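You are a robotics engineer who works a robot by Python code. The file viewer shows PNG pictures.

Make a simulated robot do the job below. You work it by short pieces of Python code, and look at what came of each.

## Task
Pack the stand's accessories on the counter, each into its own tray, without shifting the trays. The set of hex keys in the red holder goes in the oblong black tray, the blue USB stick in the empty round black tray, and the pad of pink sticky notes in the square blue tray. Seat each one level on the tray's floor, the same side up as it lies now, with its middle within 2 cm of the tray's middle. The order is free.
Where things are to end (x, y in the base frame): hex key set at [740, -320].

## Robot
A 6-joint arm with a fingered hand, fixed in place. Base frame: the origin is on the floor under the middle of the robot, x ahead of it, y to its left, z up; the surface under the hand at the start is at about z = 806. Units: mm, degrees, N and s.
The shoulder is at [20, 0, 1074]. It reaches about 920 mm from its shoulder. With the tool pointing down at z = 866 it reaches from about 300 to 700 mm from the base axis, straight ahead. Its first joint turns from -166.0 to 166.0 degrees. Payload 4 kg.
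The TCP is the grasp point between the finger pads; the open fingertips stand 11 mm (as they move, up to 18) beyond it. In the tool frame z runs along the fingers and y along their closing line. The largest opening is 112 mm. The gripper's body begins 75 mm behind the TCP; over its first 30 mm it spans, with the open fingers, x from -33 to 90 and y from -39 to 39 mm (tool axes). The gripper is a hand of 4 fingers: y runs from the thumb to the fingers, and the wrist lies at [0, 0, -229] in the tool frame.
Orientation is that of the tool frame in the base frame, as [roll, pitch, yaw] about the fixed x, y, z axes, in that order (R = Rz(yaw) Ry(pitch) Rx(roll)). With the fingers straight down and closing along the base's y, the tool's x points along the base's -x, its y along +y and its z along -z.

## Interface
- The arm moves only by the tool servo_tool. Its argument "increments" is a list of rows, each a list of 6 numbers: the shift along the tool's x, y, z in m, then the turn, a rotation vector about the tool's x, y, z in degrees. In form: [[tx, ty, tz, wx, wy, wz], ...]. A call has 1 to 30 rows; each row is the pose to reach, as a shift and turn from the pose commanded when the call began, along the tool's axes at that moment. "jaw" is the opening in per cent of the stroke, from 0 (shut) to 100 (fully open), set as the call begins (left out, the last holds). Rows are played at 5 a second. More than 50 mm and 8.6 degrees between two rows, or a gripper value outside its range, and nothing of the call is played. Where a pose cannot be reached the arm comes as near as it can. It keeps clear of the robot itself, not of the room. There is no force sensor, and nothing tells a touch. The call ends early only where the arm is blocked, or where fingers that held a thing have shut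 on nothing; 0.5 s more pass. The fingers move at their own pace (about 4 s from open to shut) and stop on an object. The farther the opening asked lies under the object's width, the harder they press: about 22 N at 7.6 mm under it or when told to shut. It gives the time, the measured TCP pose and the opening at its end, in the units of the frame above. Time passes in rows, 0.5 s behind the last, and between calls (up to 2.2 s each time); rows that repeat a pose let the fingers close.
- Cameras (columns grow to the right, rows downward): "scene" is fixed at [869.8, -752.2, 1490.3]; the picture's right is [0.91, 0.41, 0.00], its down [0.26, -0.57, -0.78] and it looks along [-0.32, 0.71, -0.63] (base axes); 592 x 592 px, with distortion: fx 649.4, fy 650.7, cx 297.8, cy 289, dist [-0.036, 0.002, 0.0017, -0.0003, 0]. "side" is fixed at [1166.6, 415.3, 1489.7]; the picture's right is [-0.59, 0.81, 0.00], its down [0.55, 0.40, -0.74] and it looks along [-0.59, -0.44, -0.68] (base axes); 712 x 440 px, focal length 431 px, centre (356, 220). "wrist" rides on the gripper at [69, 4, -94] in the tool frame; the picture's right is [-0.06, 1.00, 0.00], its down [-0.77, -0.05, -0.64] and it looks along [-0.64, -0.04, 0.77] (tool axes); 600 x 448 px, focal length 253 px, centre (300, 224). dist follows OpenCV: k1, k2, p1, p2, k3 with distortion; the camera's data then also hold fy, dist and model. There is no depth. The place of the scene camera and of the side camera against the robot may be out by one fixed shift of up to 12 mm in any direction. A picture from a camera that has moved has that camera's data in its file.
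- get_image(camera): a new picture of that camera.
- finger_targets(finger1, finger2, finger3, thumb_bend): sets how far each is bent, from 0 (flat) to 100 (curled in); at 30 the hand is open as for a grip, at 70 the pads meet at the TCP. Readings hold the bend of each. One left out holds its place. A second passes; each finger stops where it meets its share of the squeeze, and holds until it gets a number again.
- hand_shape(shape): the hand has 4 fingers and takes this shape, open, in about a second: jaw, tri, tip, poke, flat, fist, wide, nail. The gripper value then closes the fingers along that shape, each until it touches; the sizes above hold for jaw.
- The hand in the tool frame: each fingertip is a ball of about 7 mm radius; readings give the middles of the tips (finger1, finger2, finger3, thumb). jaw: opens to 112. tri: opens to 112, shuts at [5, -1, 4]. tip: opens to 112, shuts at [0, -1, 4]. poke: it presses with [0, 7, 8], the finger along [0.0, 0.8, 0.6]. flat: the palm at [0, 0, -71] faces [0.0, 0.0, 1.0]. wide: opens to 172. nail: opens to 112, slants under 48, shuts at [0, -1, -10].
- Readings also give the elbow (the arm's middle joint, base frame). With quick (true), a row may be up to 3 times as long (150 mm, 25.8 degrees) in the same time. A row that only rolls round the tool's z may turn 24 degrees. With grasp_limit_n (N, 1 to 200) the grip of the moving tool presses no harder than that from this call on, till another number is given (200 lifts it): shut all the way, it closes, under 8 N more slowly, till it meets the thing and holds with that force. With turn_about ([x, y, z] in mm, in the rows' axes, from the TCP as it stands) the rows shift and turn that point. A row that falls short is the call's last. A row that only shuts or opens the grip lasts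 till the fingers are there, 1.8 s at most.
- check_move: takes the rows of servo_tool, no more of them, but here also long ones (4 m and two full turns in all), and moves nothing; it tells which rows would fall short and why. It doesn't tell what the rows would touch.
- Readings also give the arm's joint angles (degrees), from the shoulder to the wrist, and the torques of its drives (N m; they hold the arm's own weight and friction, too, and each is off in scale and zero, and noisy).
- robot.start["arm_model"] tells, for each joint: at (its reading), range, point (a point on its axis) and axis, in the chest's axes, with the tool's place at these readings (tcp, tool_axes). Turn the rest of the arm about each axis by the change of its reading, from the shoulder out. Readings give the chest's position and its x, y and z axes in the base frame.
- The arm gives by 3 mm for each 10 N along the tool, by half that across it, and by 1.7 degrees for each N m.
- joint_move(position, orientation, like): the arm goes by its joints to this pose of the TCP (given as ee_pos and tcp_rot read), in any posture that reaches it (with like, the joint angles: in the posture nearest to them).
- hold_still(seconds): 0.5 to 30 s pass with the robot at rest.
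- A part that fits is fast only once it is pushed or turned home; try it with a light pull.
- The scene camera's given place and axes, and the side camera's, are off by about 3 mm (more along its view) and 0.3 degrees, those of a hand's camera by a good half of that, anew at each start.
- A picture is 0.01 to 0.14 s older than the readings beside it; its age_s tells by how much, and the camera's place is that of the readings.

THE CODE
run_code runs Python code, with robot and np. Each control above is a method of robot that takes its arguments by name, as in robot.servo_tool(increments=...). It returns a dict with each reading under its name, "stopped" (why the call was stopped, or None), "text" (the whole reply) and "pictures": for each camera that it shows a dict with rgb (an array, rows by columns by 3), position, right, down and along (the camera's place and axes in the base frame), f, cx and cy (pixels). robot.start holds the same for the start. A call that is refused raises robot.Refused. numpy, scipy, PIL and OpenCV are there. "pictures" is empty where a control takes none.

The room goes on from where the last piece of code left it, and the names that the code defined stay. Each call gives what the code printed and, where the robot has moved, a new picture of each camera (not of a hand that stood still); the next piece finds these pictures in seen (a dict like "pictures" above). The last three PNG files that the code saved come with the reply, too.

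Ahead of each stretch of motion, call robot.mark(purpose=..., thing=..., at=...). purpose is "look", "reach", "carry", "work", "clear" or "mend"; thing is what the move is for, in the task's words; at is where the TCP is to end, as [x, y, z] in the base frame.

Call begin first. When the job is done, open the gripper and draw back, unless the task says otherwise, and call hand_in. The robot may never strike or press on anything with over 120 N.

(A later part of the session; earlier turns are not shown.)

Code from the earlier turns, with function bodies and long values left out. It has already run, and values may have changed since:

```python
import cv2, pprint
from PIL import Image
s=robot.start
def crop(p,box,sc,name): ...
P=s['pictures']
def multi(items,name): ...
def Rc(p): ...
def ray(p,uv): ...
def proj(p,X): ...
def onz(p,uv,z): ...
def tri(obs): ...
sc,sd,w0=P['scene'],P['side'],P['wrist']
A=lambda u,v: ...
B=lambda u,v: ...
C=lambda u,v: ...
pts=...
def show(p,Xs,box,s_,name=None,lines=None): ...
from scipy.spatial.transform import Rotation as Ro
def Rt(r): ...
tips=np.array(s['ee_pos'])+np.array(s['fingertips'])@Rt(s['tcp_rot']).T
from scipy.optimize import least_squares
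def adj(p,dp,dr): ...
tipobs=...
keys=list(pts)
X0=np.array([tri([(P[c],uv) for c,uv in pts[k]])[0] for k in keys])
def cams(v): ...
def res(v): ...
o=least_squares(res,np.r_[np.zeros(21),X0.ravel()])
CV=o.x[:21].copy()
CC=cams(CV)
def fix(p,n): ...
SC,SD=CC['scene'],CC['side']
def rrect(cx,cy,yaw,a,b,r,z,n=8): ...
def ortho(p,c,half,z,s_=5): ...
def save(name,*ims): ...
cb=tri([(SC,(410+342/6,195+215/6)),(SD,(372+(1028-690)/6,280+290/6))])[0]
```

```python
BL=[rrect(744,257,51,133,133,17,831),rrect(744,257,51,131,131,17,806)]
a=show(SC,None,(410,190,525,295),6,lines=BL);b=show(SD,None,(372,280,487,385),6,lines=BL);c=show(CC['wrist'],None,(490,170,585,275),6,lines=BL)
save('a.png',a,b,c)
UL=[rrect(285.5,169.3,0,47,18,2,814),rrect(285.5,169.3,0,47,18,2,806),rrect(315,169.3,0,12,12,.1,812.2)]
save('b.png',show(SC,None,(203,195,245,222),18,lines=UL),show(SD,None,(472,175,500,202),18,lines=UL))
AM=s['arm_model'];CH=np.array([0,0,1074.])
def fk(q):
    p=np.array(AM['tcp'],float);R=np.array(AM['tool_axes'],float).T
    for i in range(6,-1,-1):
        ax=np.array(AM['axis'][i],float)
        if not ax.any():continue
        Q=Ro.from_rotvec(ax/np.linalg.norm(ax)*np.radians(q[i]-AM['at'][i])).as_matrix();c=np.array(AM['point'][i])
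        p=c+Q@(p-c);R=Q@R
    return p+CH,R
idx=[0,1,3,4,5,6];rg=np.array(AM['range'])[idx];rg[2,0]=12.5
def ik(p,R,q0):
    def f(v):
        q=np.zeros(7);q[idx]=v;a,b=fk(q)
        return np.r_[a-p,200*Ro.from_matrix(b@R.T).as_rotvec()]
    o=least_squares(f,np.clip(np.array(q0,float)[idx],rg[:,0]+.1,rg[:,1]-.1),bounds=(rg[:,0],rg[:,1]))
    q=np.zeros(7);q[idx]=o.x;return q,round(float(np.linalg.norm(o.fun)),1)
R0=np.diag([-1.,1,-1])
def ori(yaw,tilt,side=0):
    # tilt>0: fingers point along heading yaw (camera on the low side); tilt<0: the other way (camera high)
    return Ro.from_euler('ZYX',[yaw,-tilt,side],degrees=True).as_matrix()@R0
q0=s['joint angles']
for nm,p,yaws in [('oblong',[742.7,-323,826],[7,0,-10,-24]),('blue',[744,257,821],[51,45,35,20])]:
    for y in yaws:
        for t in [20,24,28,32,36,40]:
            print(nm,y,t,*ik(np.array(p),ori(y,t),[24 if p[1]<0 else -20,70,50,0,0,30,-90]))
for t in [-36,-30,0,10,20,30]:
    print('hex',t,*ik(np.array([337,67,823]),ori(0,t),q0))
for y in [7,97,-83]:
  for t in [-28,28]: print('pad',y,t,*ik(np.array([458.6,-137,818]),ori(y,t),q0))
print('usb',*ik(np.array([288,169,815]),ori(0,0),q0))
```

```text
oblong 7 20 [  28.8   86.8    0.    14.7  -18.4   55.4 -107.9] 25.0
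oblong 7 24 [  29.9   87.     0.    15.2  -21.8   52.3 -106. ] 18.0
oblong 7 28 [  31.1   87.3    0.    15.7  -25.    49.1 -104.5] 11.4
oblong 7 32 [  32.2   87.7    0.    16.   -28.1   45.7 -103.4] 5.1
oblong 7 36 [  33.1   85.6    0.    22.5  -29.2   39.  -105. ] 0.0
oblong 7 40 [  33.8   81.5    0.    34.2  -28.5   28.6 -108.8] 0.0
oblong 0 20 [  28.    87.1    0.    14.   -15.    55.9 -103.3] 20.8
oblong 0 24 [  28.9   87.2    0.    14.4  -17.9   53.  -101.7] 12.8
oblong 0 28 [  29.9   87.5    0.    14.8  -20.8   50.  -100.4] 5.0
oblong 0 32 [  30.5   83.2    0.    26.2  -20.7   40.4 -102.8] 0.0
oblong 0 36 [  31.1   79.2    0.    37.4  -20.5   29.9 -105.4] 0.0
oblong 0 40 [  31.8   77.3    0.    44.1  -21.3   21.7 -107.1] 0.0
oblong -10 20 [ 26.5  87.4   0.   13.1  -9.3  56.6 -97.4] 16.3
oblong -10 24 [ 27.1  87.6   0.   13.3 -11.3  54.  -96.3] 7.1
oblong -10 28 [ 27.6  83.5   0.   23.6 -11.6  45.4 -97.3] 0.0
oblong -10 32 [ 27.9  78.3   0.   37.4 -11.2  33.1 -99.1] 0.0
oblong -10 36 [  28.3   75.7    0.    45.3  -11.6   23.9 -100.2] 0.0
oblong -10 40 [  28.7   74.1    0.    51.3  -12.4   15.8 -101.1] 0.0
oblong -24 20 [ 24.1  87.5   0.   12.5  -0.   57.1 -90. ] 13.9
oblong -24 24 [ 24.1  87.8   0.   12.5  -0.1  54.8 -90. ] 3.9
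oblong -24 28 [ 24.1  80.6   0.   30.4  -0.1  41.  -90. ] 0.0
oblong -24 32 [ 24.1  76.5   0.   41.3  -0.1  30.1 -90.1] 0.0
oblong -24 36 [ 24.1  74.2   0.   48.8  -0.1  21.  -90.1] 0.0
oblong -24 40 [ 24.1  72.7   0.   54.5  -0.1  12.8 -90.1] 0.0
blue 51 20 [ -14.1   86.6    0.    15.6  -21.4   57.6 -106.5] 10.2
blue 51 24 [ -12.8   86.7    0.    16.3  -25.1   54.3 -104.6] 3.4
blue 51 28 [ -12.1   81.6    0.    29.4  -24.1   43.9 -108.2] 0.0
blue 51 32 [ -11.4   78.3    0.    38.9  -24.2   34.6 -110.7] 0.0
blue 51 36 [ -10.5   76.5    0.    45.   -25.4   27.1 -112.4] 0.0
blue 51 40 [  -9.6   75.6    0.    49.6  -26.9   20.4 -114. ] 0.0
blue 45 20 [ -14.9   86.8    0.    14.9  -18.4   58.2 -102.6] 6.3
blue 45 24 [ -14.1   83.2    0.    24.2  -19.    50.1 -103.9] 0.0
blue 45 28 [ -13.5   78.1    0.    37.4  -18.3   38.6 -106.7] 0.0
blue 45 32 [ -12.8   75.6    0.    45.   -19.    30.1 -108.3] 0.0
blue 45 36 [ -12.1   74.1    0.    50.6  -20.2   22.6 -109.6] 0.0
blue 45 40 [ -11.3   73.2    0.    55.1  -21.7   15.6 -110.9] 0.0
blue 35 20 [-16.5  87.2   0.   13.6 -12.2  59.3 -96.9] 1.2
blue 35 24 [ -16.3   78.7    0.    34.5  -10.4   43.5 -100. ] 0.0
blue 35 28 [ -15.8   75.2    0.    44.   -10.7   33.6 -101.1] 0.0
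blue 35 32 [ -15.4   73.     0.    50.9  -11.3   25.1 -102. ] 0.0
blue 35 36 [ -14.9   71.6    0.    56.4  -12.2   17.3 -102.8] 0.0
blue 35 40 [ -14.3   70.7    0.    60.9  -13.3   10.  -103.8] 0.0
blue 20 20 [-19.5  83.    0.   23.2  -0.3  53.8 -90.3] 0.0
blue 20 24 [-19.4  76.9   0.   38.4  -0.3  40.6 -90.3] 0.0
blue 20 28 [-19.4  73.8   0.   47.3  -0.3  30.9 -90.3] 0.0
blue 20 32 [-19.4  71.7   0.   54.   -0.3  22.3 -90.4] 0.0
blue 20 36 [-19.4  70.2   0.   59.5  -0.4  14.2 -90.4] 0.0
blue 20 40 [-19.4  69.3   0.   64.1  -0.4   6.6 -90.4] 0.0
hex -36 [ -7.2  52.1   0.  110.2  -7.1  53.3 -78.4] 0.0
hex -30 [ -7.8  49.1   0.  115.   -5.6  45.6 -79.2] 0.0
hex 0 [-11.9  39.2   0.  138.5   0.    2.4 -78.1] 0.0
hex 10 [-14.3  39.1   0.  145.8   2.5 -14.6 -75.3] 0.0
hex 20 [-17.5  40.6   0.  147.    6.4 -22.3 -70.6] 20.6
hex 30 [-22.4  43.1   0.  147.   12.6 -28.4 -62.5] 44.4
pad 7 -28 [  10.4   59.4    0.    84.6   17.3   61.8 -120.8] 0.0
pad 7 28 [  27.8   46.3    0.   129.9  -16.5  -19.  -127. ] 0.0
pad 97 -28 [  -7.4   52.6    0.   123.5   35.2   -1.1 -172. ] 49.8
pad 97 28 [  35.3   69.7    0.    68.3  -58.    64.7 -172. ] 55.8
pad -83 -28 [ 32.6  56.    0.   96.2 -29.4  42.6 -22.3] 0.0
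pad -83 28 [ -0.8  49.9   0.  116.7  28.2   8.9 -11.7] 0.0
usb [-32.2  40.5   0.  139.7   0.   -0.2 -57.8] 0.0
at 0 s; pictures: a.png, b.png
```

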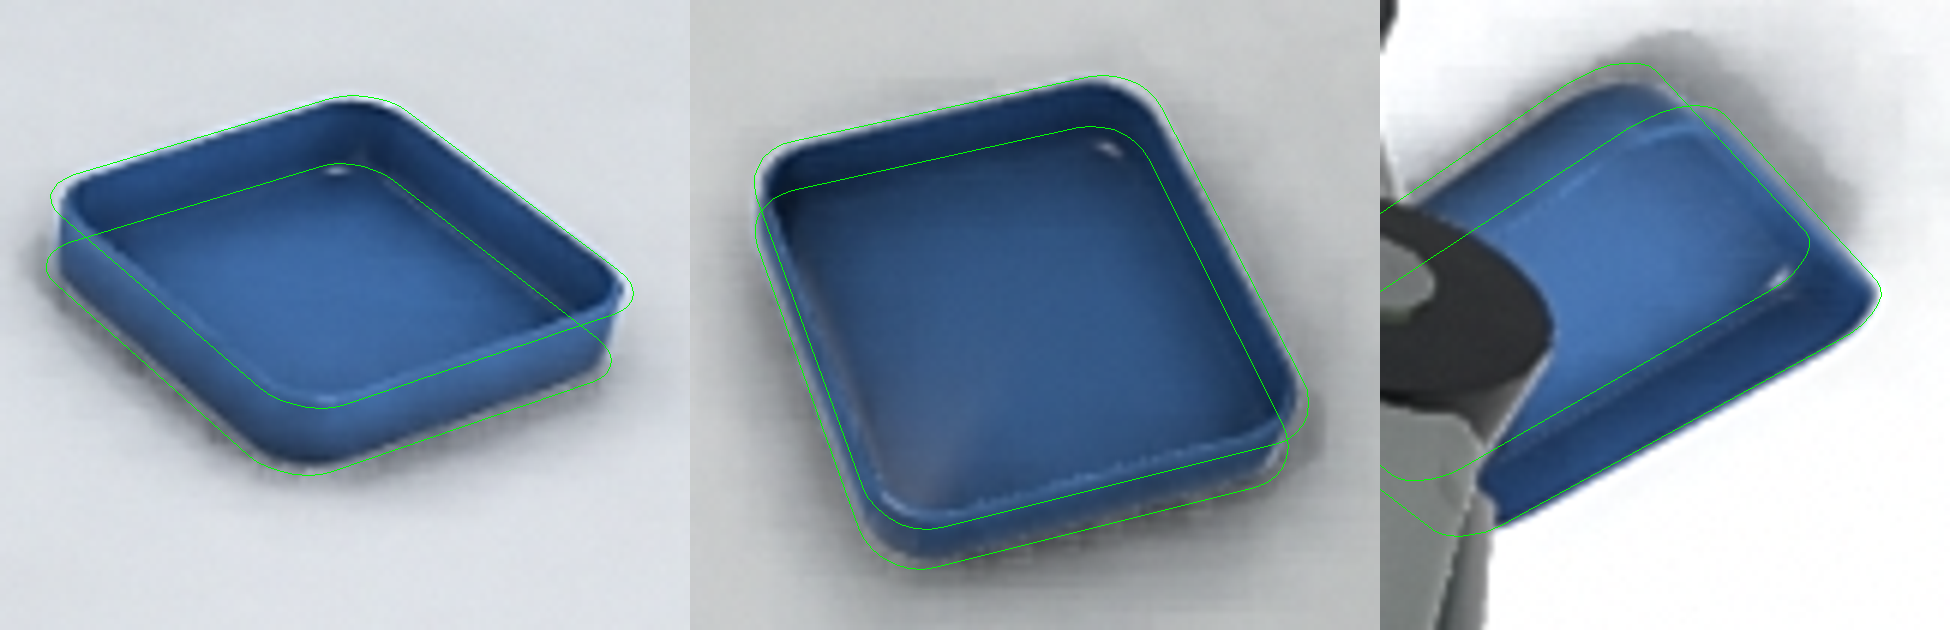

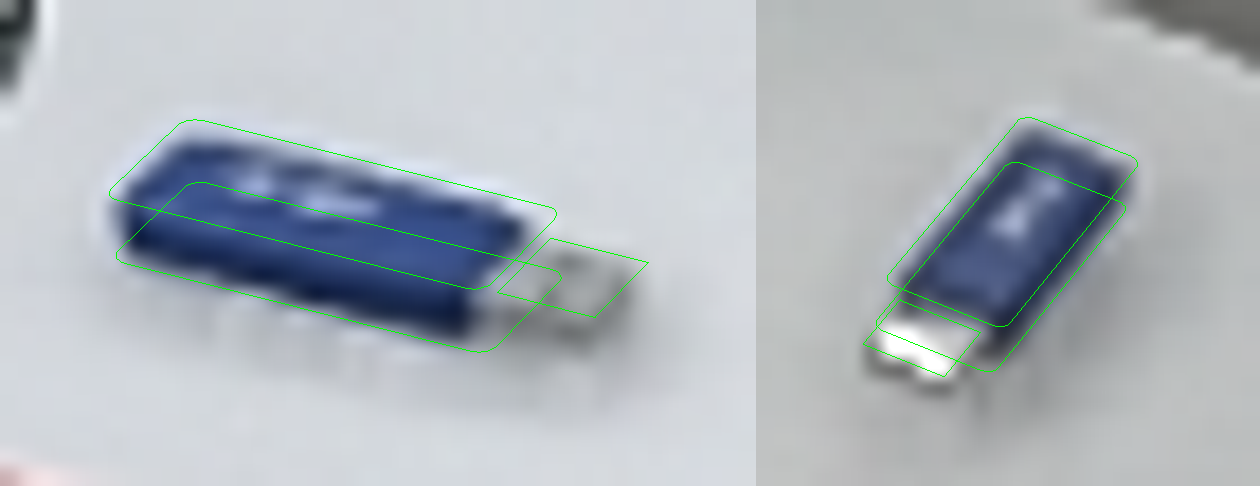

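```python
from scipy.spatial.transform import Slerp
cmd={'p':np.array([484.2,-133.4,1091.0]),'R':R0.copy()}
K=np.array([0,0,1.])
def rows_of(poses):
    return [list(cmd['R'].T@(p-cmd['p'])/1000)+list(Ro.from_matrix(cmd['R'].T@R).as_rotvec(degrees=True)) for p,R in poses]
def bez(cp,t):
    cp=[np.array(c,float)[None] for c in cp];t=t[:,None]
    while len(cp)>1: cp=[(1-t)*a+t*b for a,b in zip(cp,cp[1:])]
    return cp[0]
def path(cp,R1,v=40,w=7.5,r0=0.,r1=1.,rotvec=None,ramp=3,Ra=None):
    Ra=cmd['R'] if Ra is None else Ra
    t=np.linspace(0,1,801);X=bez(cp,t)
    rv=Ro.from_matrix(R1@Ra.T).as_rotvec(degrees=True) if rotvec is None else np.array(rotvec,float)
    u=np.clip((t-r0)/(r1-r0),0,1);u=u*u*(3-2*u)
    c=np.r_[0,np.cumsum(np.maximum(np.linalg.norm(np.diff(X,axis=0),axis=1)/v,np.diff(u)*np.linalg.norm(rv)/w)+1e-9)]
    n=1
    while True:
        i=np.arange(n);sp=np.minimum(1,np.minimum(i+1,n-i)/(ramp+1))
        if sp.sum()>=c[-1]:break
        n+=1
    tt=np.interp(np.cumsum(sp)/sp.sum()*c[-1],c,t)
    return [(x,Ro.from_rotvec(rv*a,degrees=True).as_matrix()@Ra) for x,a in zip(bez(cp,tt),np.interp(tt,t,u))]
LOG=[]
def rep(r):
    global last
    last=r;R=Rt(r['tcp_rot']);p=np.array(r['ee_pos'])
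    LOG.append((cmd['p'].copy(),cmd['R'].copy(),{k:v for k,v in r.items() if k!='pictures'}))
    print('t',r['clock'],'stopped',r['stopped'],'pos',p,'err',p-cmd['p'],'roterr',np.round(Ro.from_matrix(R@cmd['R'].T).as_rotvec(degrees=True),2).tolist(),'grip',r['grip_width'],'bend',r['bend'])
    print(' tips',r['fingertips'],'\n tipsW',np.round(p+np.array(r['fingertips'])@R.T,1).tolist(),'\n q',r['joint angles'],'tau',r['joint torques'])
    return r
def go(poses,**kw):
    r=robot.servo_tool(increments=rows_of(poses),**kw)
    cmd['p'],cmd['R']=poses[-1][0].copy(),poses[-1][1].copy()
    if r['stopped']:print(r['text'])
    return rep(r)
def chk(poses): print(robot.check_move(increments=rows_of(poses))['text'])
Rz=lambda a:Ro.from_euler('z',a,degrees=True).as_matrix()
pc=np.array([9.5,-.5,7])
for th in (30,32,34):
    Rg=ori(7,th)@Rz(12.2);Rp=ori(51,th)@Rz(12.2)
    print(th,*ik(np.array([458.6,-137,813.5])-Rg@pc,Rg,q0),*ik(np.array([744,257,816])-Rp@pc,Rp,q0),*ik(np.array([744,257,870])-Rp@pc,Rp,q0))
Rg=ori(7,32)@Rz(12.2);Rp=ori(51,32)@Rz(12.2)
chk([(np.array([458.6,-137,813.5])-Rg@pc,Rg),(np.array([458.6,-137,870])-Rg@pc,Rg),(np.array([744,257,870])-Rp@pc,Rp),(np.array([744,257,814])-Rp@pc,Rp),(np.array([744,257,870])-Rp@pc,Rp),(np.array([288,169,860]),R0),(np.array([288,169,803]),R0),(np.array([499,6,850]),R0),(np.array([340,67,826]),ori(0,-32))])
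print('platform',tri([(SC,(150,141)),(SD,(533,137))]),tri([(SC,(85,207)),(SD,(438,103))]))
```

```text
30 [  28.5   46.     0.   130.2  -18.   -20.4 -116. ] 0.0 [-11.8  81.1   0.   30.2 -25.   41.7 -95.7] 0.0 [-11.6  76.2   0.   31.1 -26.8  45.4 -93.4] 0.0
32 [  29.6   46.6    0.   131.3  -20.1  -23.2 -118.2] 0.0 [-11.4  79.2   0.   35.6 -24.9  36.8 -97.3] 0.0 [-11.3  74.1   0.   36.7 -26.4  40.3 -95.2] 0.0
34 [  30.8   47.4    0.   132.3  -22.4  -26.  -120.7] 0.0 [-11.   77.8   0.   39.6 -25.2  32.5 -98.4] 0.0 [-10.9  72.7   0.   41.  -26.4  36.  -96.4] 0.0
every row is in reach
fingertips at the last pose, as now bent (base frame): [[321.0, 129.0, 832.0], [337.0, 129.0, 822.0], [353.0, 129.0, 812.0], [338.0, 3.0, 824.0]]
platform (array([109.9, 207.2, 893.8]), array([6.9, 6.9])) (array([155.7, -56.1, 914.7]), array([5.8, 5.8]))
at 0 s; pictures: scene, wrist, side
```

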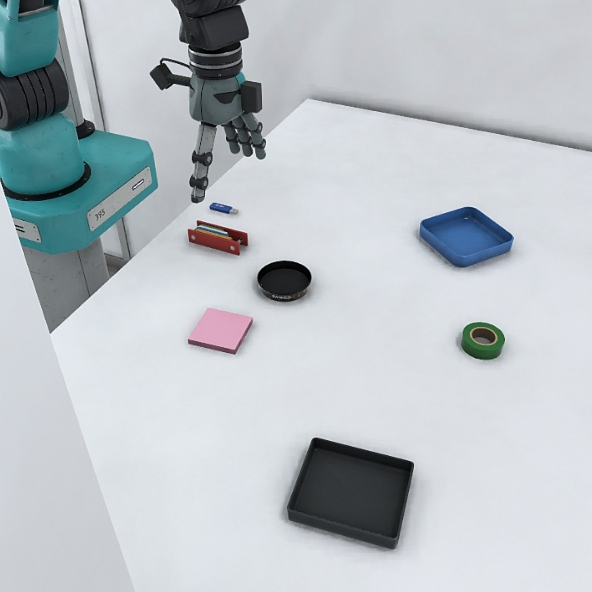

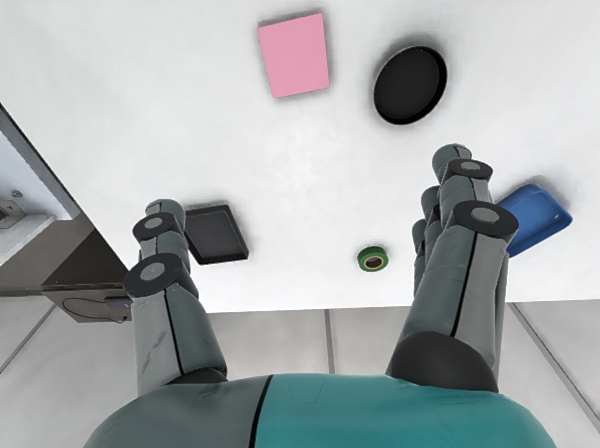

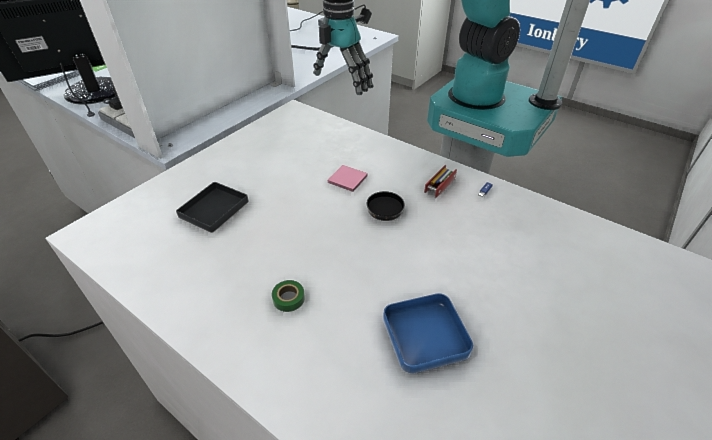

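```python
TH=31
Rg=ori(7,TH)@Rz(12.2)
padc=np.array([458.6,-137,813.5])
g=padc-Rg@pc
robot.mark(purpose='reach',thing='pad of pink sticky notes',at=g.tolist())
pre=g+22*K
ps=path([cmd['p'],pre+80*K,pre],Rg,r1=.8);print(len(ps))
r=go(ps,jaw=76)
def tipsW(r): return np.array(r['ee_pos'])+np.array(r['fingertips'])@Rt(r['tcp_rot']).T
print(r['pictures'].keys())
```

```text
10
t 2.5 stopped None pos [ 462.6 -138.5  846. ] err [-0.6 -0.5 -0.3] roterr [-0.04, -0.07, 0.24] grip 84.1 bend [40.0, 40.0, 40.0, 40.0]
 tips [[19.3, 49.1, 4.2], [0.3, 48.1, 3.7], [-19.4, 49.5, 3.2], [-0.2, -50.6, 3.1]] 
 tipsW [[451.0, -87.5, 838.0], [467.0, -90.5, 847.9], [483.7, -91.2, 858.4], [461.5, -188.5, 838.0]] 
 q [29.2, 43.0, 0.0, 131.3, -18.9, -19.2, -116.5] tau [-2.07, -19.46, 0.54, 0.32, -1.16, -0.57, 0.34]
dict_keys([])
at 2 s; pictures: scene, wrist, side
```

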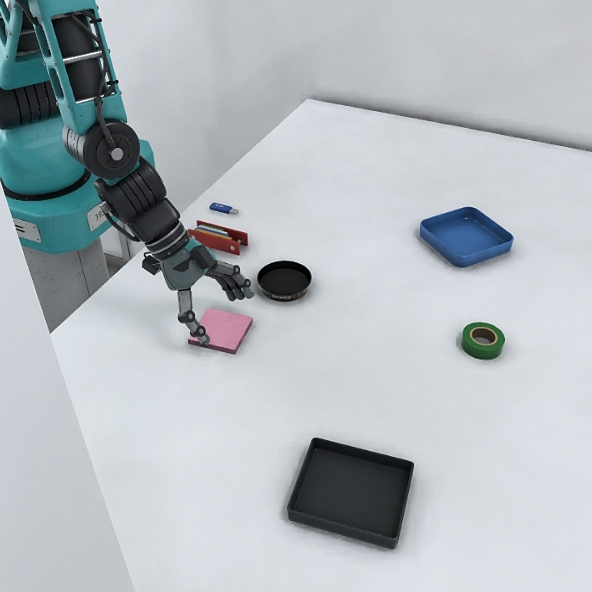

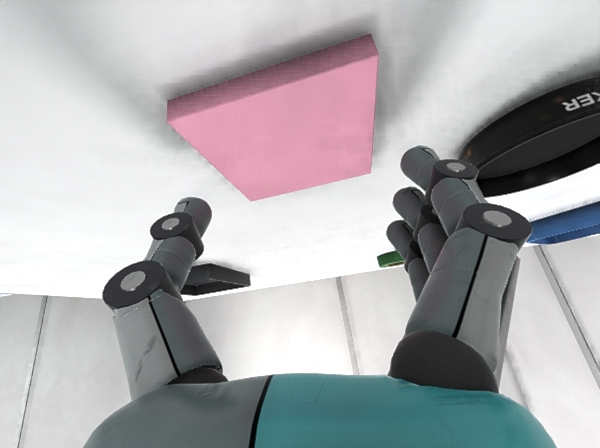

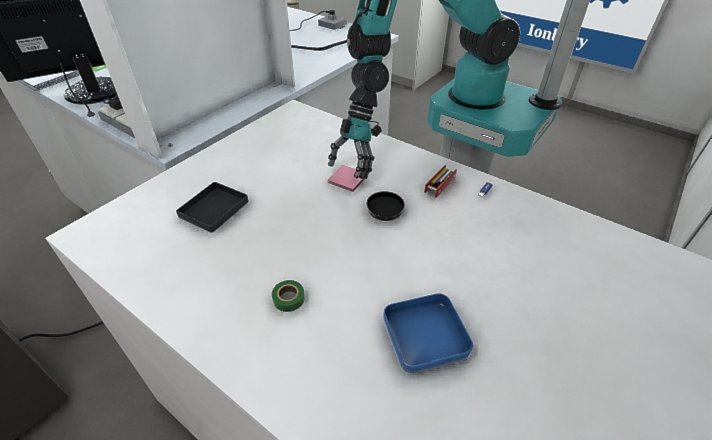

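```python
w1=seen['wrist'];S1=dict(seen);r1=last
print({k:v for k,v in w1.items() if k!='rgb'})
crop(w1,(150,20,450,240),5,'a.png')
def ball(p,c,r=7):
    d=c-p['position'];d/=np.linalg.norm(d);a=np.cross(d,[0,0,1.]);a/=np.linalg.norm(a);b=np.cross(d,a)
    return [c+r*(a*np.cos(t)+b*np.sin(t)) for t in np.linspace(0,2*np.pi,30)]
nom=np.array([[19,49,4],[0,49,4],[-19,49,4],[0,-50,3]])
tw=cmd['p']+nom@cmd['R'].T
show(w1,None,(100,110,560,330),3,'b.png',lines=[ball(w1,c) for c in tw])
```

```text
{'position': array([ 356.2, -133. ,  890.1]), 'right': array([0.1, 1. , 0.1]), 'down': array([ 0.3, -0.2,  0.9]), 'along': array([ 0.9, -0.1, -0.3]), 'f': 253.0, 'cx': 300.0, 'cy': 224.0, 'age_s': 0.096}
at 2 s; pictures: a.png, b.png
```

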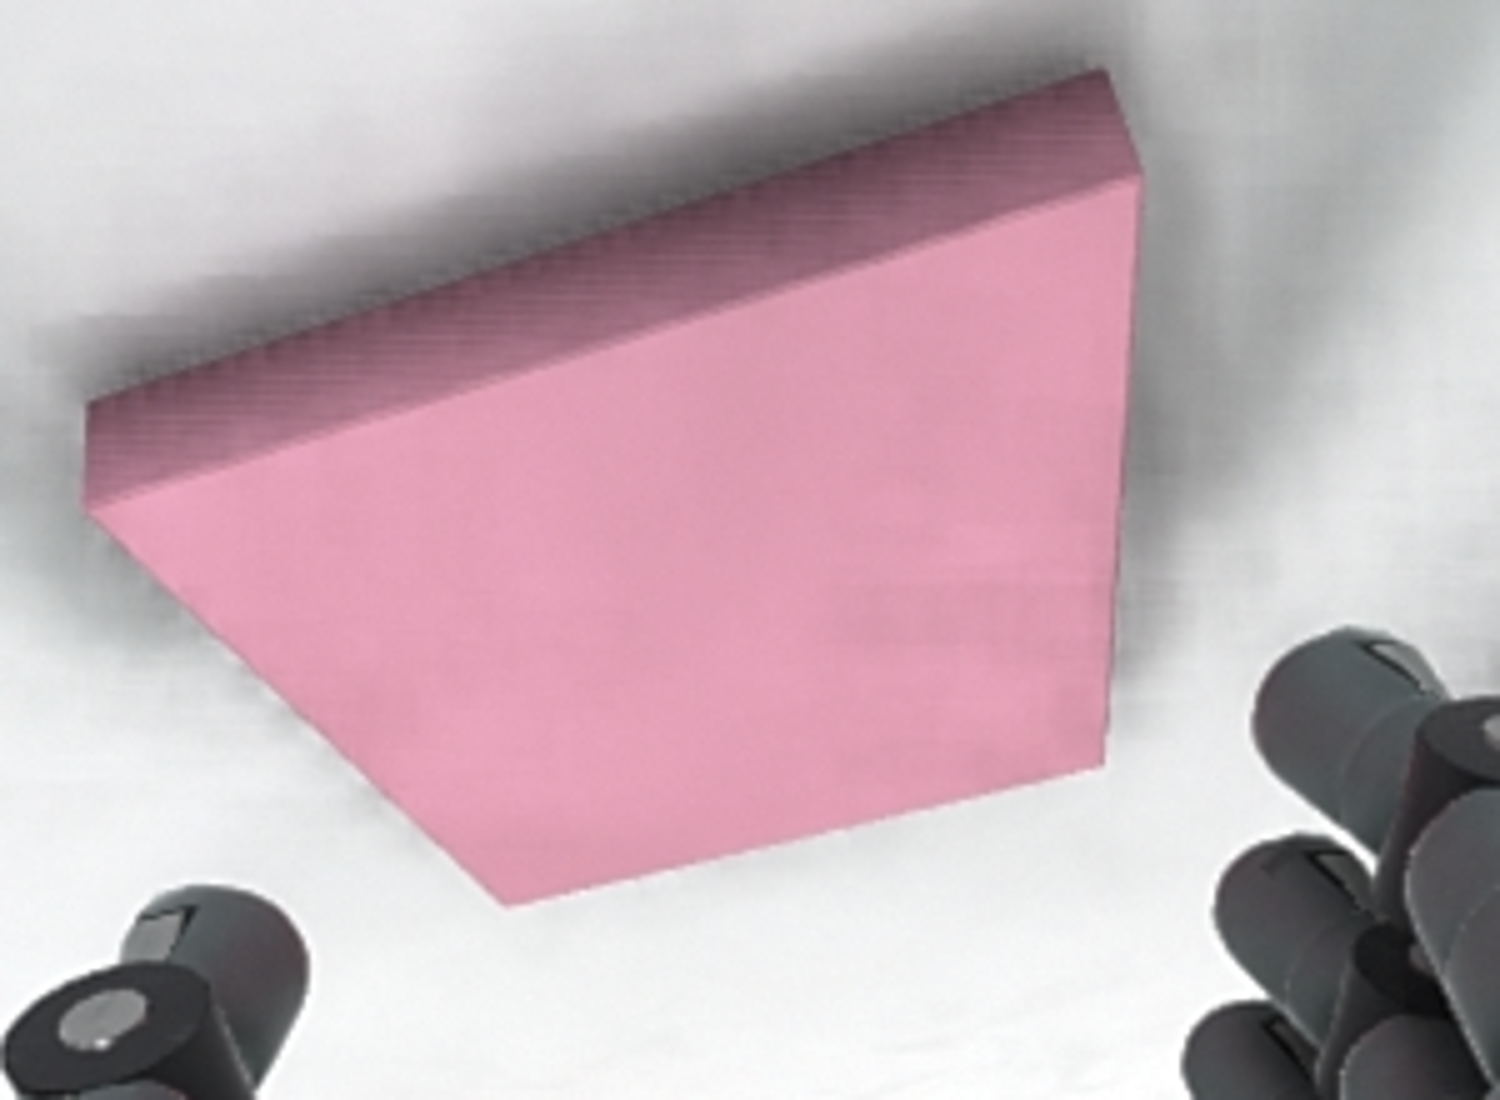

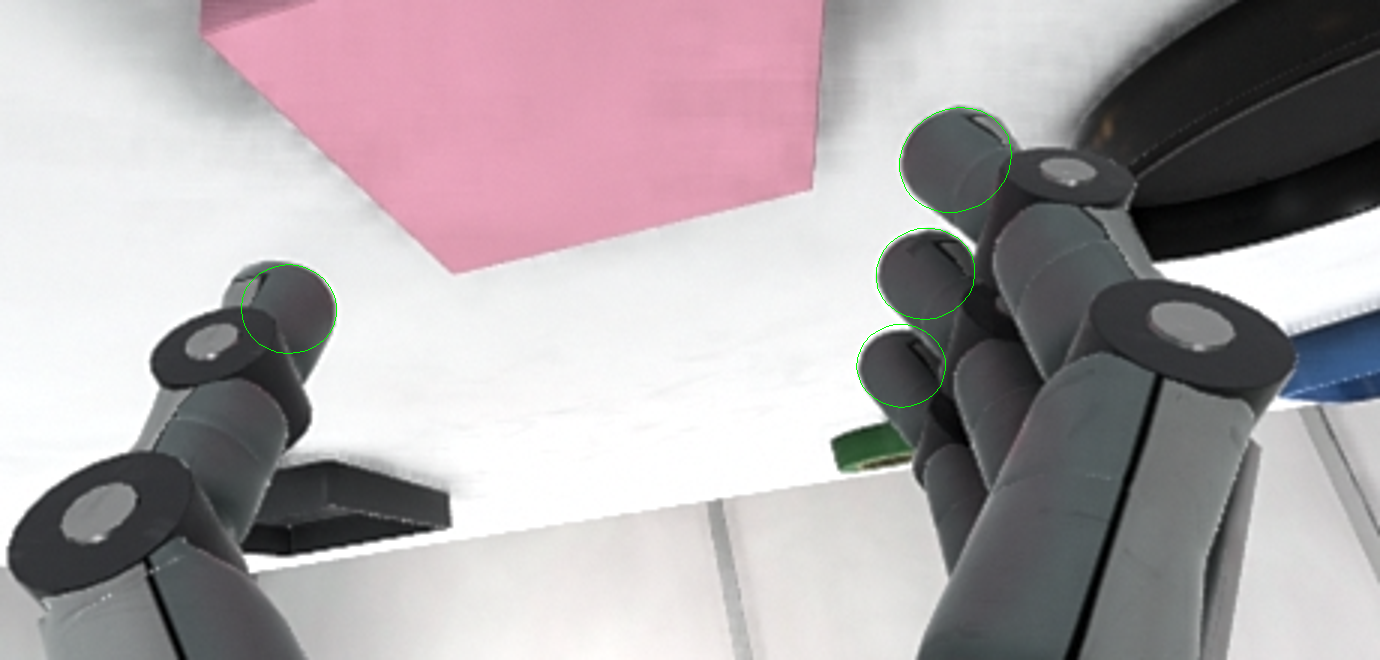

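```python
D=lambda u,v:(150+u/5,20+v/5)
cw={'pad--':D(84,511),'pad-+':D(1144,176),'pad++':D(1106,765),'pad+-':D(507,909)}
Xs=[]
for k,uv in cw.items():
    X,e=tri([(w0,pts[k][2][1]),(w1,uv)]);Xs.append(X);print(k,X,e,onz(w1,uv,815.5))
Xs=np.array(Xs);print(Xs.mean(0),np.linalg.norm(Xs-np.roll(Xs,1,0),axis=1))
def padm(v):
    c=np.array([[-1,-1],[-1,1],[1,1],[1,-1]])*v[4]/2
    T=np.c_[c,np.zeros(4)]@Rz(v[3]).T+v[:3]
    return T,T[:2]-v[5]*K
def rs(v,w=1):
    T,Bm=padm(v)
    return np.r_[(proj(w1,T)-np.array(list(cw.values()))).ravel(),(proj(w1,Bm)-np.array([D(86,404),D(1104,66)])).ravel(),w*(proj(w0,T)-np.array([pts[k][2][1] for k in cw])).ravel(),(1-w)*10*(v[4]-76)]
for w in (1,0):
    o=least_squares(rs,[458,-137,815,7,76,9],args=(w,));print(np.round(o.x,2).tolist(),o.fun)
```

```text
pad-- [ 425.6 -179.2  818.1] [0.6 0.6] [ 427.8 -181.5  815.5]
pad-+ [ 416.9 -104.1  817.2] [0.2 0.2] [ 418.4 -103.6  815.5]
pad++ [491.9 -95.1 817.8] [0.3 0.3] [496.2 -94.2 815.5]
pad+- [ 500.9 -170.3  818.1] [0.6 0.6] [ 506.  -172.3  815.5]
[ 458.8 -137.2  817.8] [75.9 75.7 75.5 75.7]
[458.81, -137.7, 817.78, 6.93, 76.06, 10.18] [-0.   0.  -0.1  0.   0.   0.   0.2 -0.2  0.6  0.   0.3 -0.1 -1.2 -0.2 -0.6 -0.3 -0.4  0.2 -0.9  0.1  0. ]
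[458.66, -137.77, 817.9, 6.9, 76.0, 10.17] [-0.3  0.1 -0.2  0.  -0.1  0.1  0.1 -0.2  0.3  0.   0.2 -0.1 -0.  -0.  -0.  -0.  -0.   0.  -0.  -0.   0. ]
at 2 s; pictures: none, as the robot has not moved
```

```python
pc=np.array([9.6,0,3.5])
padc=np.array([458.9,-137.5,815.6])
g=padc-Rg@pc
robot.mark(purpose='reach',thing='pad of pink sticky notes',at=g.tolist())
r=go(path([cmd['p'],g+12*K,g],Rg,v=12,ramp=2),grasp_limit_n=12)
r=rep(robot.finger_targets(finger1=48,thumb_bend=48));print(r['text'])
```

```text
t 3.6 stopped None pos [ 464.9 -140.2  823.5] err [-0.4 -1.4  0.1] roterr [-0.05, -0.17, 0.34] grip 84.1 bend [40.0, 40.0, 40.0, 40.0]
 tips [[19.3, 49.1, 4.2], [0.3, 48.1, 3.7], [-19.4, 49.5, 3.2], [-0.1, -51.1, 3.3]] 
 tipsW [[453.2, -89.2, 815.4], [469.2, -92.2, 825.4], [485.9, -92.8, 835.9], [463.9, -190.7, 815.2]] 
 q [29.2, 46.6, 0.0, 130.4, -19.2, -21.9, -117.5] tau [-2.32, -18.95, 0.41, 1.55, -0.93, -0.2, 0.32]
t 4.8 stopped None pos [ 464.6 -139.9  823.8] err [-0.7 -1.1  0.4] roterr [-0.21, -0.05, 0.24] grip 72.2 bend [46.0, 40.0, 40.0, 42.0]
 tips [[19.1, 40.0, 4.0], [0.3, 48.1, 3.7], [-19.4, 49.5, 3.2], [-0.1, -44.9, 3.9]] 
 tipsW [[452.5, -98.0, 814.9], [469.0, -91.9, 825.5], [485.7, -92.5, 836.1], [464.1, -184.2, 815.8]] 
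 q [29.1, 46.5, 0.0, 130.5, -19.1, -21.8, -117.4] tau [-1.55, -18.54, 0.69, 0.55, -1.01, -0.06, 0.27]
clock: 4.8
ee_pos: [464.6, -139.9, 823.8]
tcp_rot: [173.0, 30.3, 173.2]
grip_width: 72.2
shape: fingers
bend: [46.0, 40.0, 40.0, 42.0]
fingertips: [[19.1, 40.0, 4.0], [0.3, 48.1, 3.7], [-19.4, 49.5, 3.2], [-0.1, -44.9, 3.9]]
joint angles: [29.1, 46.5, 0.0, 130.5, -19.1, -21.8, -117.4]
joint torques: [-1.55, -18.54, 0.69, 0.55, -1.01, -0.06, 0.27]
elbow: [287.3, -149.2, 1315.7]
chest position: [-0.3, 0.1, 1074.1]
chest axes: [[1.0, 0.0, 0.0], [0.0, 1.0, 0.0], [0.0, 0.0, 1.0]]
at 5 s; pictures: scene, wrist, side
```

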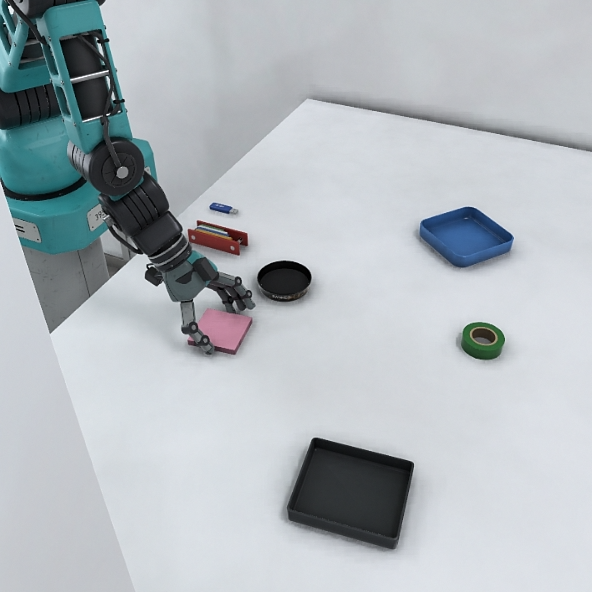

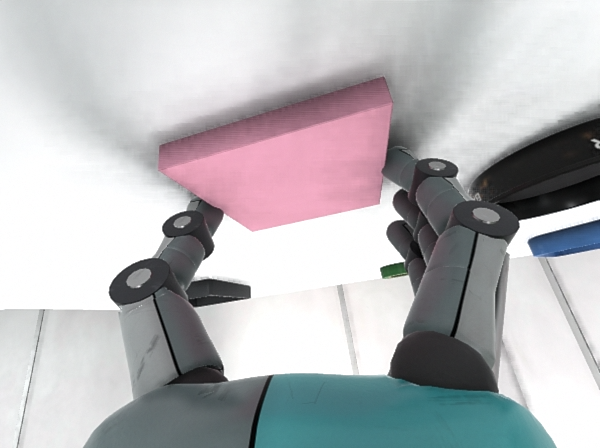

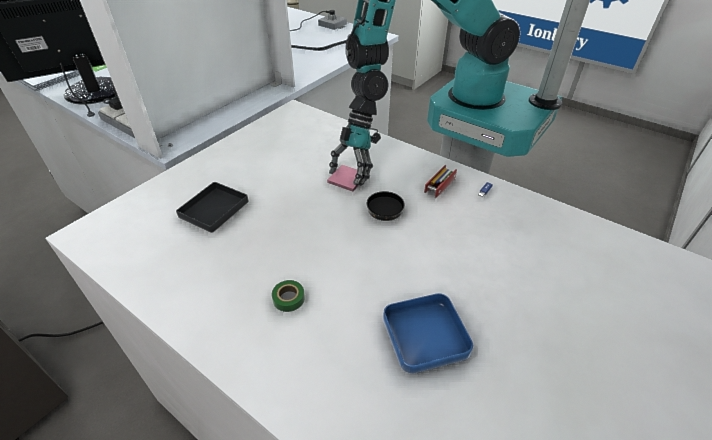

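```python
w2=seen['wrist'];r2=last
Rp=ori(51,TH)@Rz(12.2)
robot.mark(purpose='carry',thing='pad of pink sticky notes',at=(np.array([744,257,818])-Rp@pc).tolist())
r=go(path([cmd['p'],cmd['p']+45*K],Rg,v=14,ramp=2))
```

```text
t 6.4 stopped None pos [ 465.7 -139.1  866.8] err [ 0.4 -0.3 -1.6] roterr [-0.04, -0.07, 0.24] grip 72.3 bend [46.0, 40.0, 40.0, 42.0]
 tips [[19.1, 40.0, 4.0], [0.3, 48.1, 3.7], [-19.4, 49.5, 3.2], [-0.1, -44.9, 3.9]] 
 tipsW [[453.6, -97.2, 858.1], [470.1, -91.1, 868.7], [486.8, -91.8, 879.2], [465.2, -183.4, 858.7]] 
 q [29.1, 39.4, 0.0, 131.1, -18.4, -15.6, -115.1] tau [-1.52, -19.41, -0.04, -0.01, -1.43, -0.63, 0.24]
at 6 s; pictures: scene, wrist, side
```

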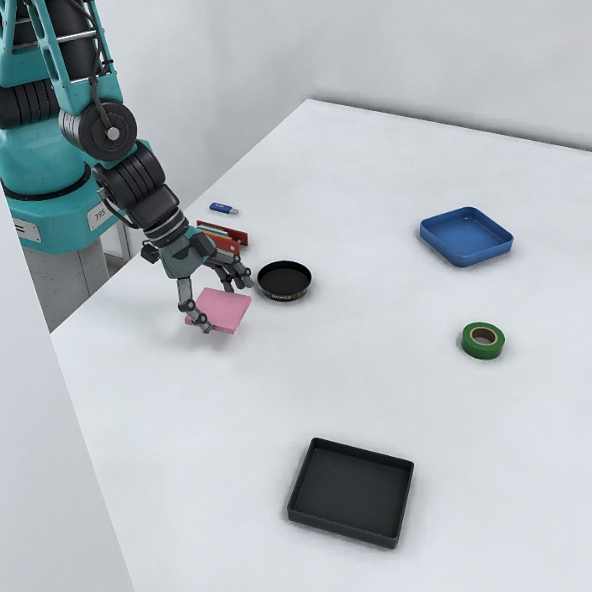

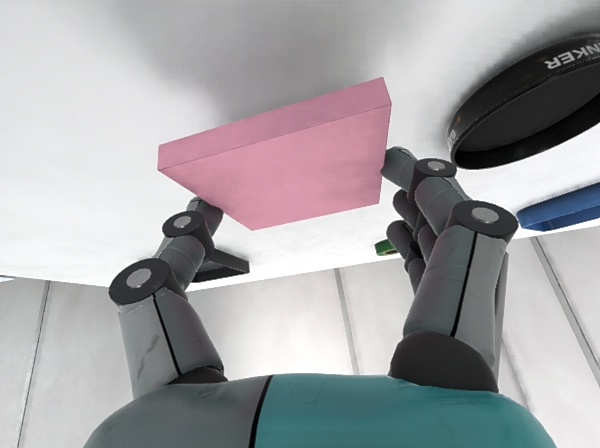

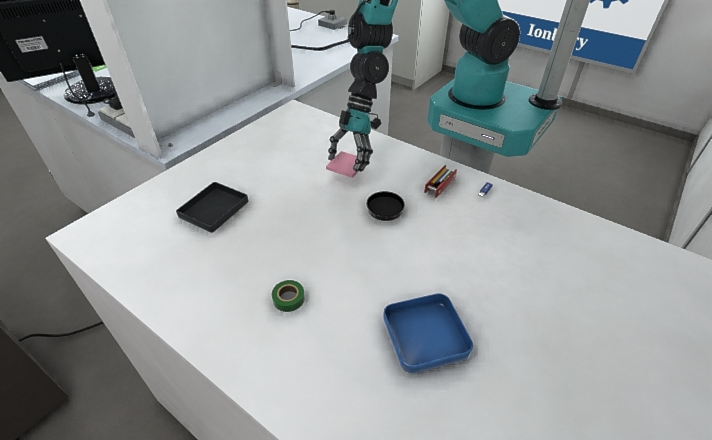

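```python
w3=seen['wrist'];r3=last
pc=np.array([9.6,-2,3.9])
t=np.array([744,257,852])-Rp@pc
ps=path([cmd['p'],cmd['p']+[20,30,50],t+[-15,-20,55],t],Rp,v=36,r1=.85);print(len(ps))
r=go(ps)
```

```text
18
t 10.4 stopped None pos [747.3 259.4 861.3] err [-0.8 -2.5  0.9] roterr [0.01, -0.21, -0.01] grip 72.3 bend [46.0, 40.0, 40.0, 42.0]
 tips [[19.1, 40.0, 4.0], [0.3, 48.1, 3.7], [-19.4, 49.5, 3.2], [-0.1, -44.9, 3.9]] 
 tipsW [[709.6, 281.3, 852.5], [717.2, 297.1, 863.1], [729.8, 308.1, 873.7], [777.6, 227.1, 853.2]] 
 q [-11.7, 76.1, 0.0, 35.7, -25.2, 40.3, -95.9] tau [-1.94, -29.86, -0.06, -4.46, -0.84, -0.81, 0.22]
at 10 s; pictures: scene, wrist, side
```

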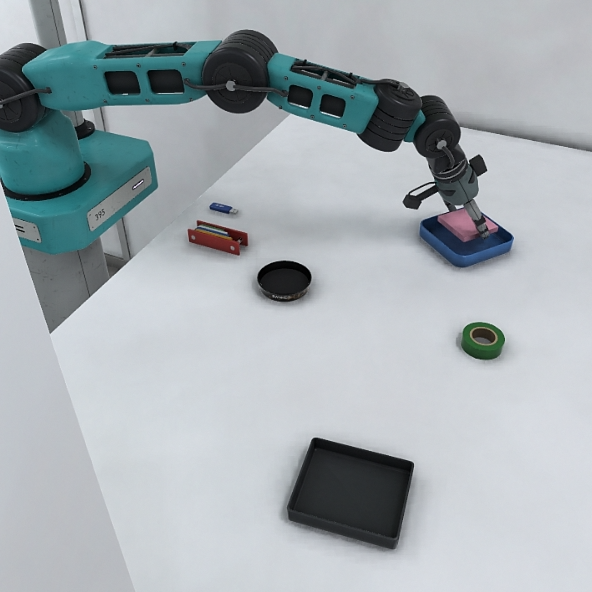

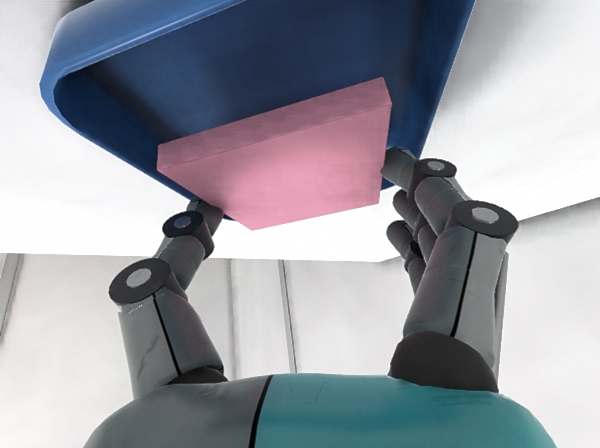

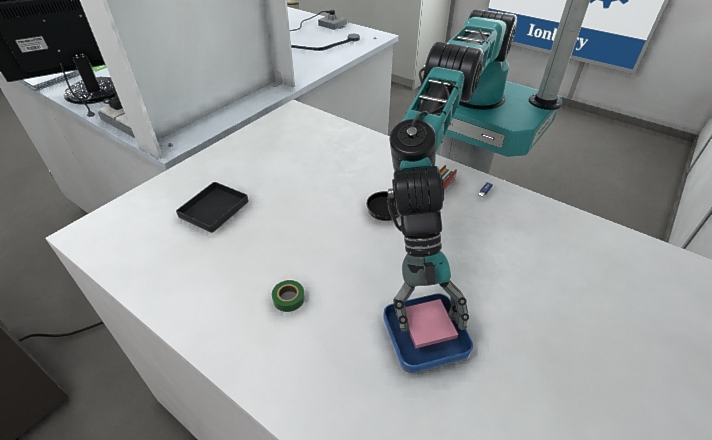

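```python
w4=seen['wrist'];r4=last;S4=dict(seen)
BL=[rrect(744,257,51,130,130,17,831),rrect(744,257,51,128,128,17,807.5)]
show(w4,None,(0,0,600,300),3,'a.png',lines=BL)
save('b.png',ortho(w4,(744,257),90,831,4),ortho(w3,(744,257),90,831,4))
tw=tipsW(r4)
save('c.png',show(fix(seen['side'],'side'),None,(372,270,487,385),7,lines=[ball(SD,c) for c in tw]),show(fix(seen['scene'],'scene'),None,(410,165,525,280),7,lines=[ball(SC,c) for c in tw]))
print(w4['position'],np.array(r4['ee_pos'])+Rt(r4['tcp_rot'])@[69,4,-94])
```

```text
[665.4 191.6 905.7] [666.4 189.1 907.3]
at 10 s; pictures: a.png, b.png, c.png
```

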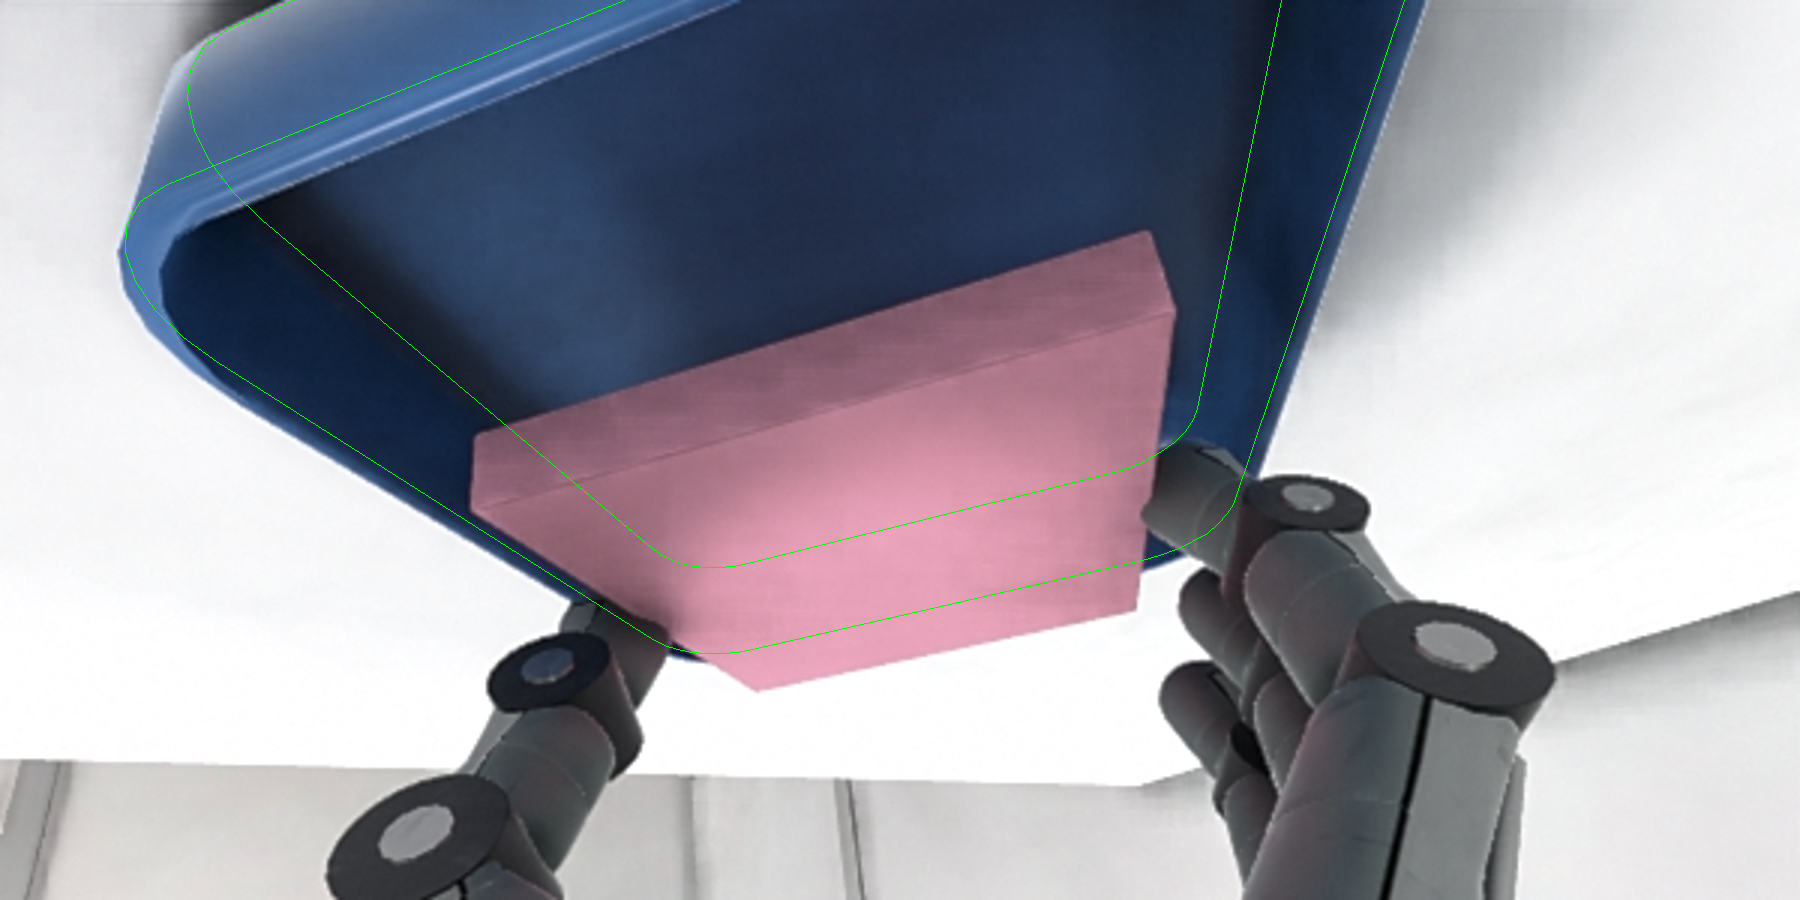

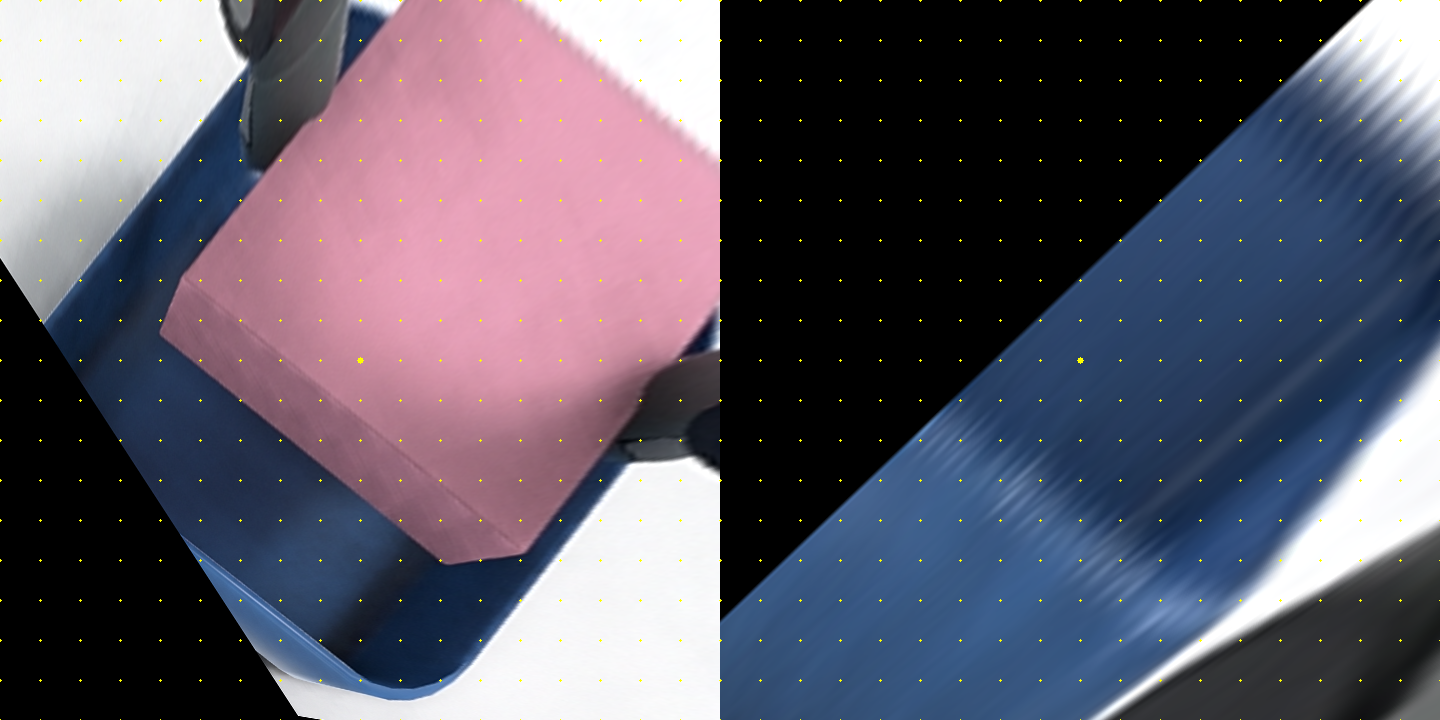

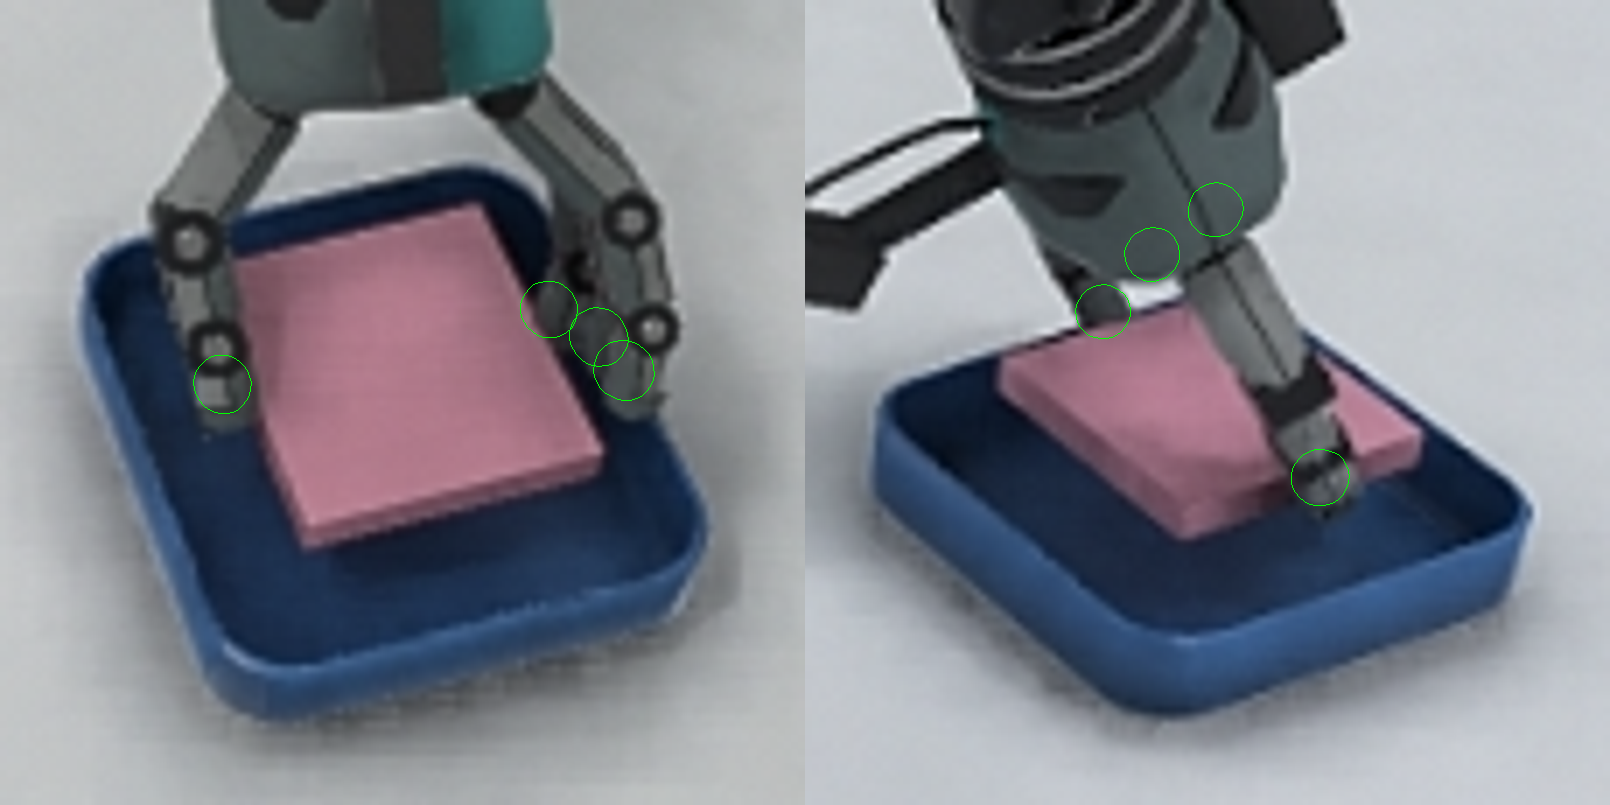

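```python
t=np.array([743.4,257.6,818.0])-Rp@pc
r=go(path([cmd['p'],t+15*K,t],Rp,v=10,ramp=2))
```

```text
t 11.8 stopped None pos [747.9 261.7 828.6] err [ 0.4 -0.8  2.2] roterr [0.0, -0.34, -0.06] grip 72.3 bend [46.0, 40.0, 40.0, 42.0]
 tips [[19.1, 40.0, 4.0], [0.3, 48.1, 3.7], [-19.4, 49.5, 3.2], [-0.1, -44.9, 3.9]] 
 tipsW [[710.2, 283.7, 819.7], [717.9, 299.4, 830.3], [730.4, 310.5, 840.9], [778.2, 229.3, 820.6]] 
 q [-12.0, 79.8, 0.0, 33.7, -24.4, 38.6, -96.8] tau [-2.81, -27.0, 0.13, -3.03, -0.53, -0.5, 0.31]
at 12 s; pictures: scene, wrist, side
```

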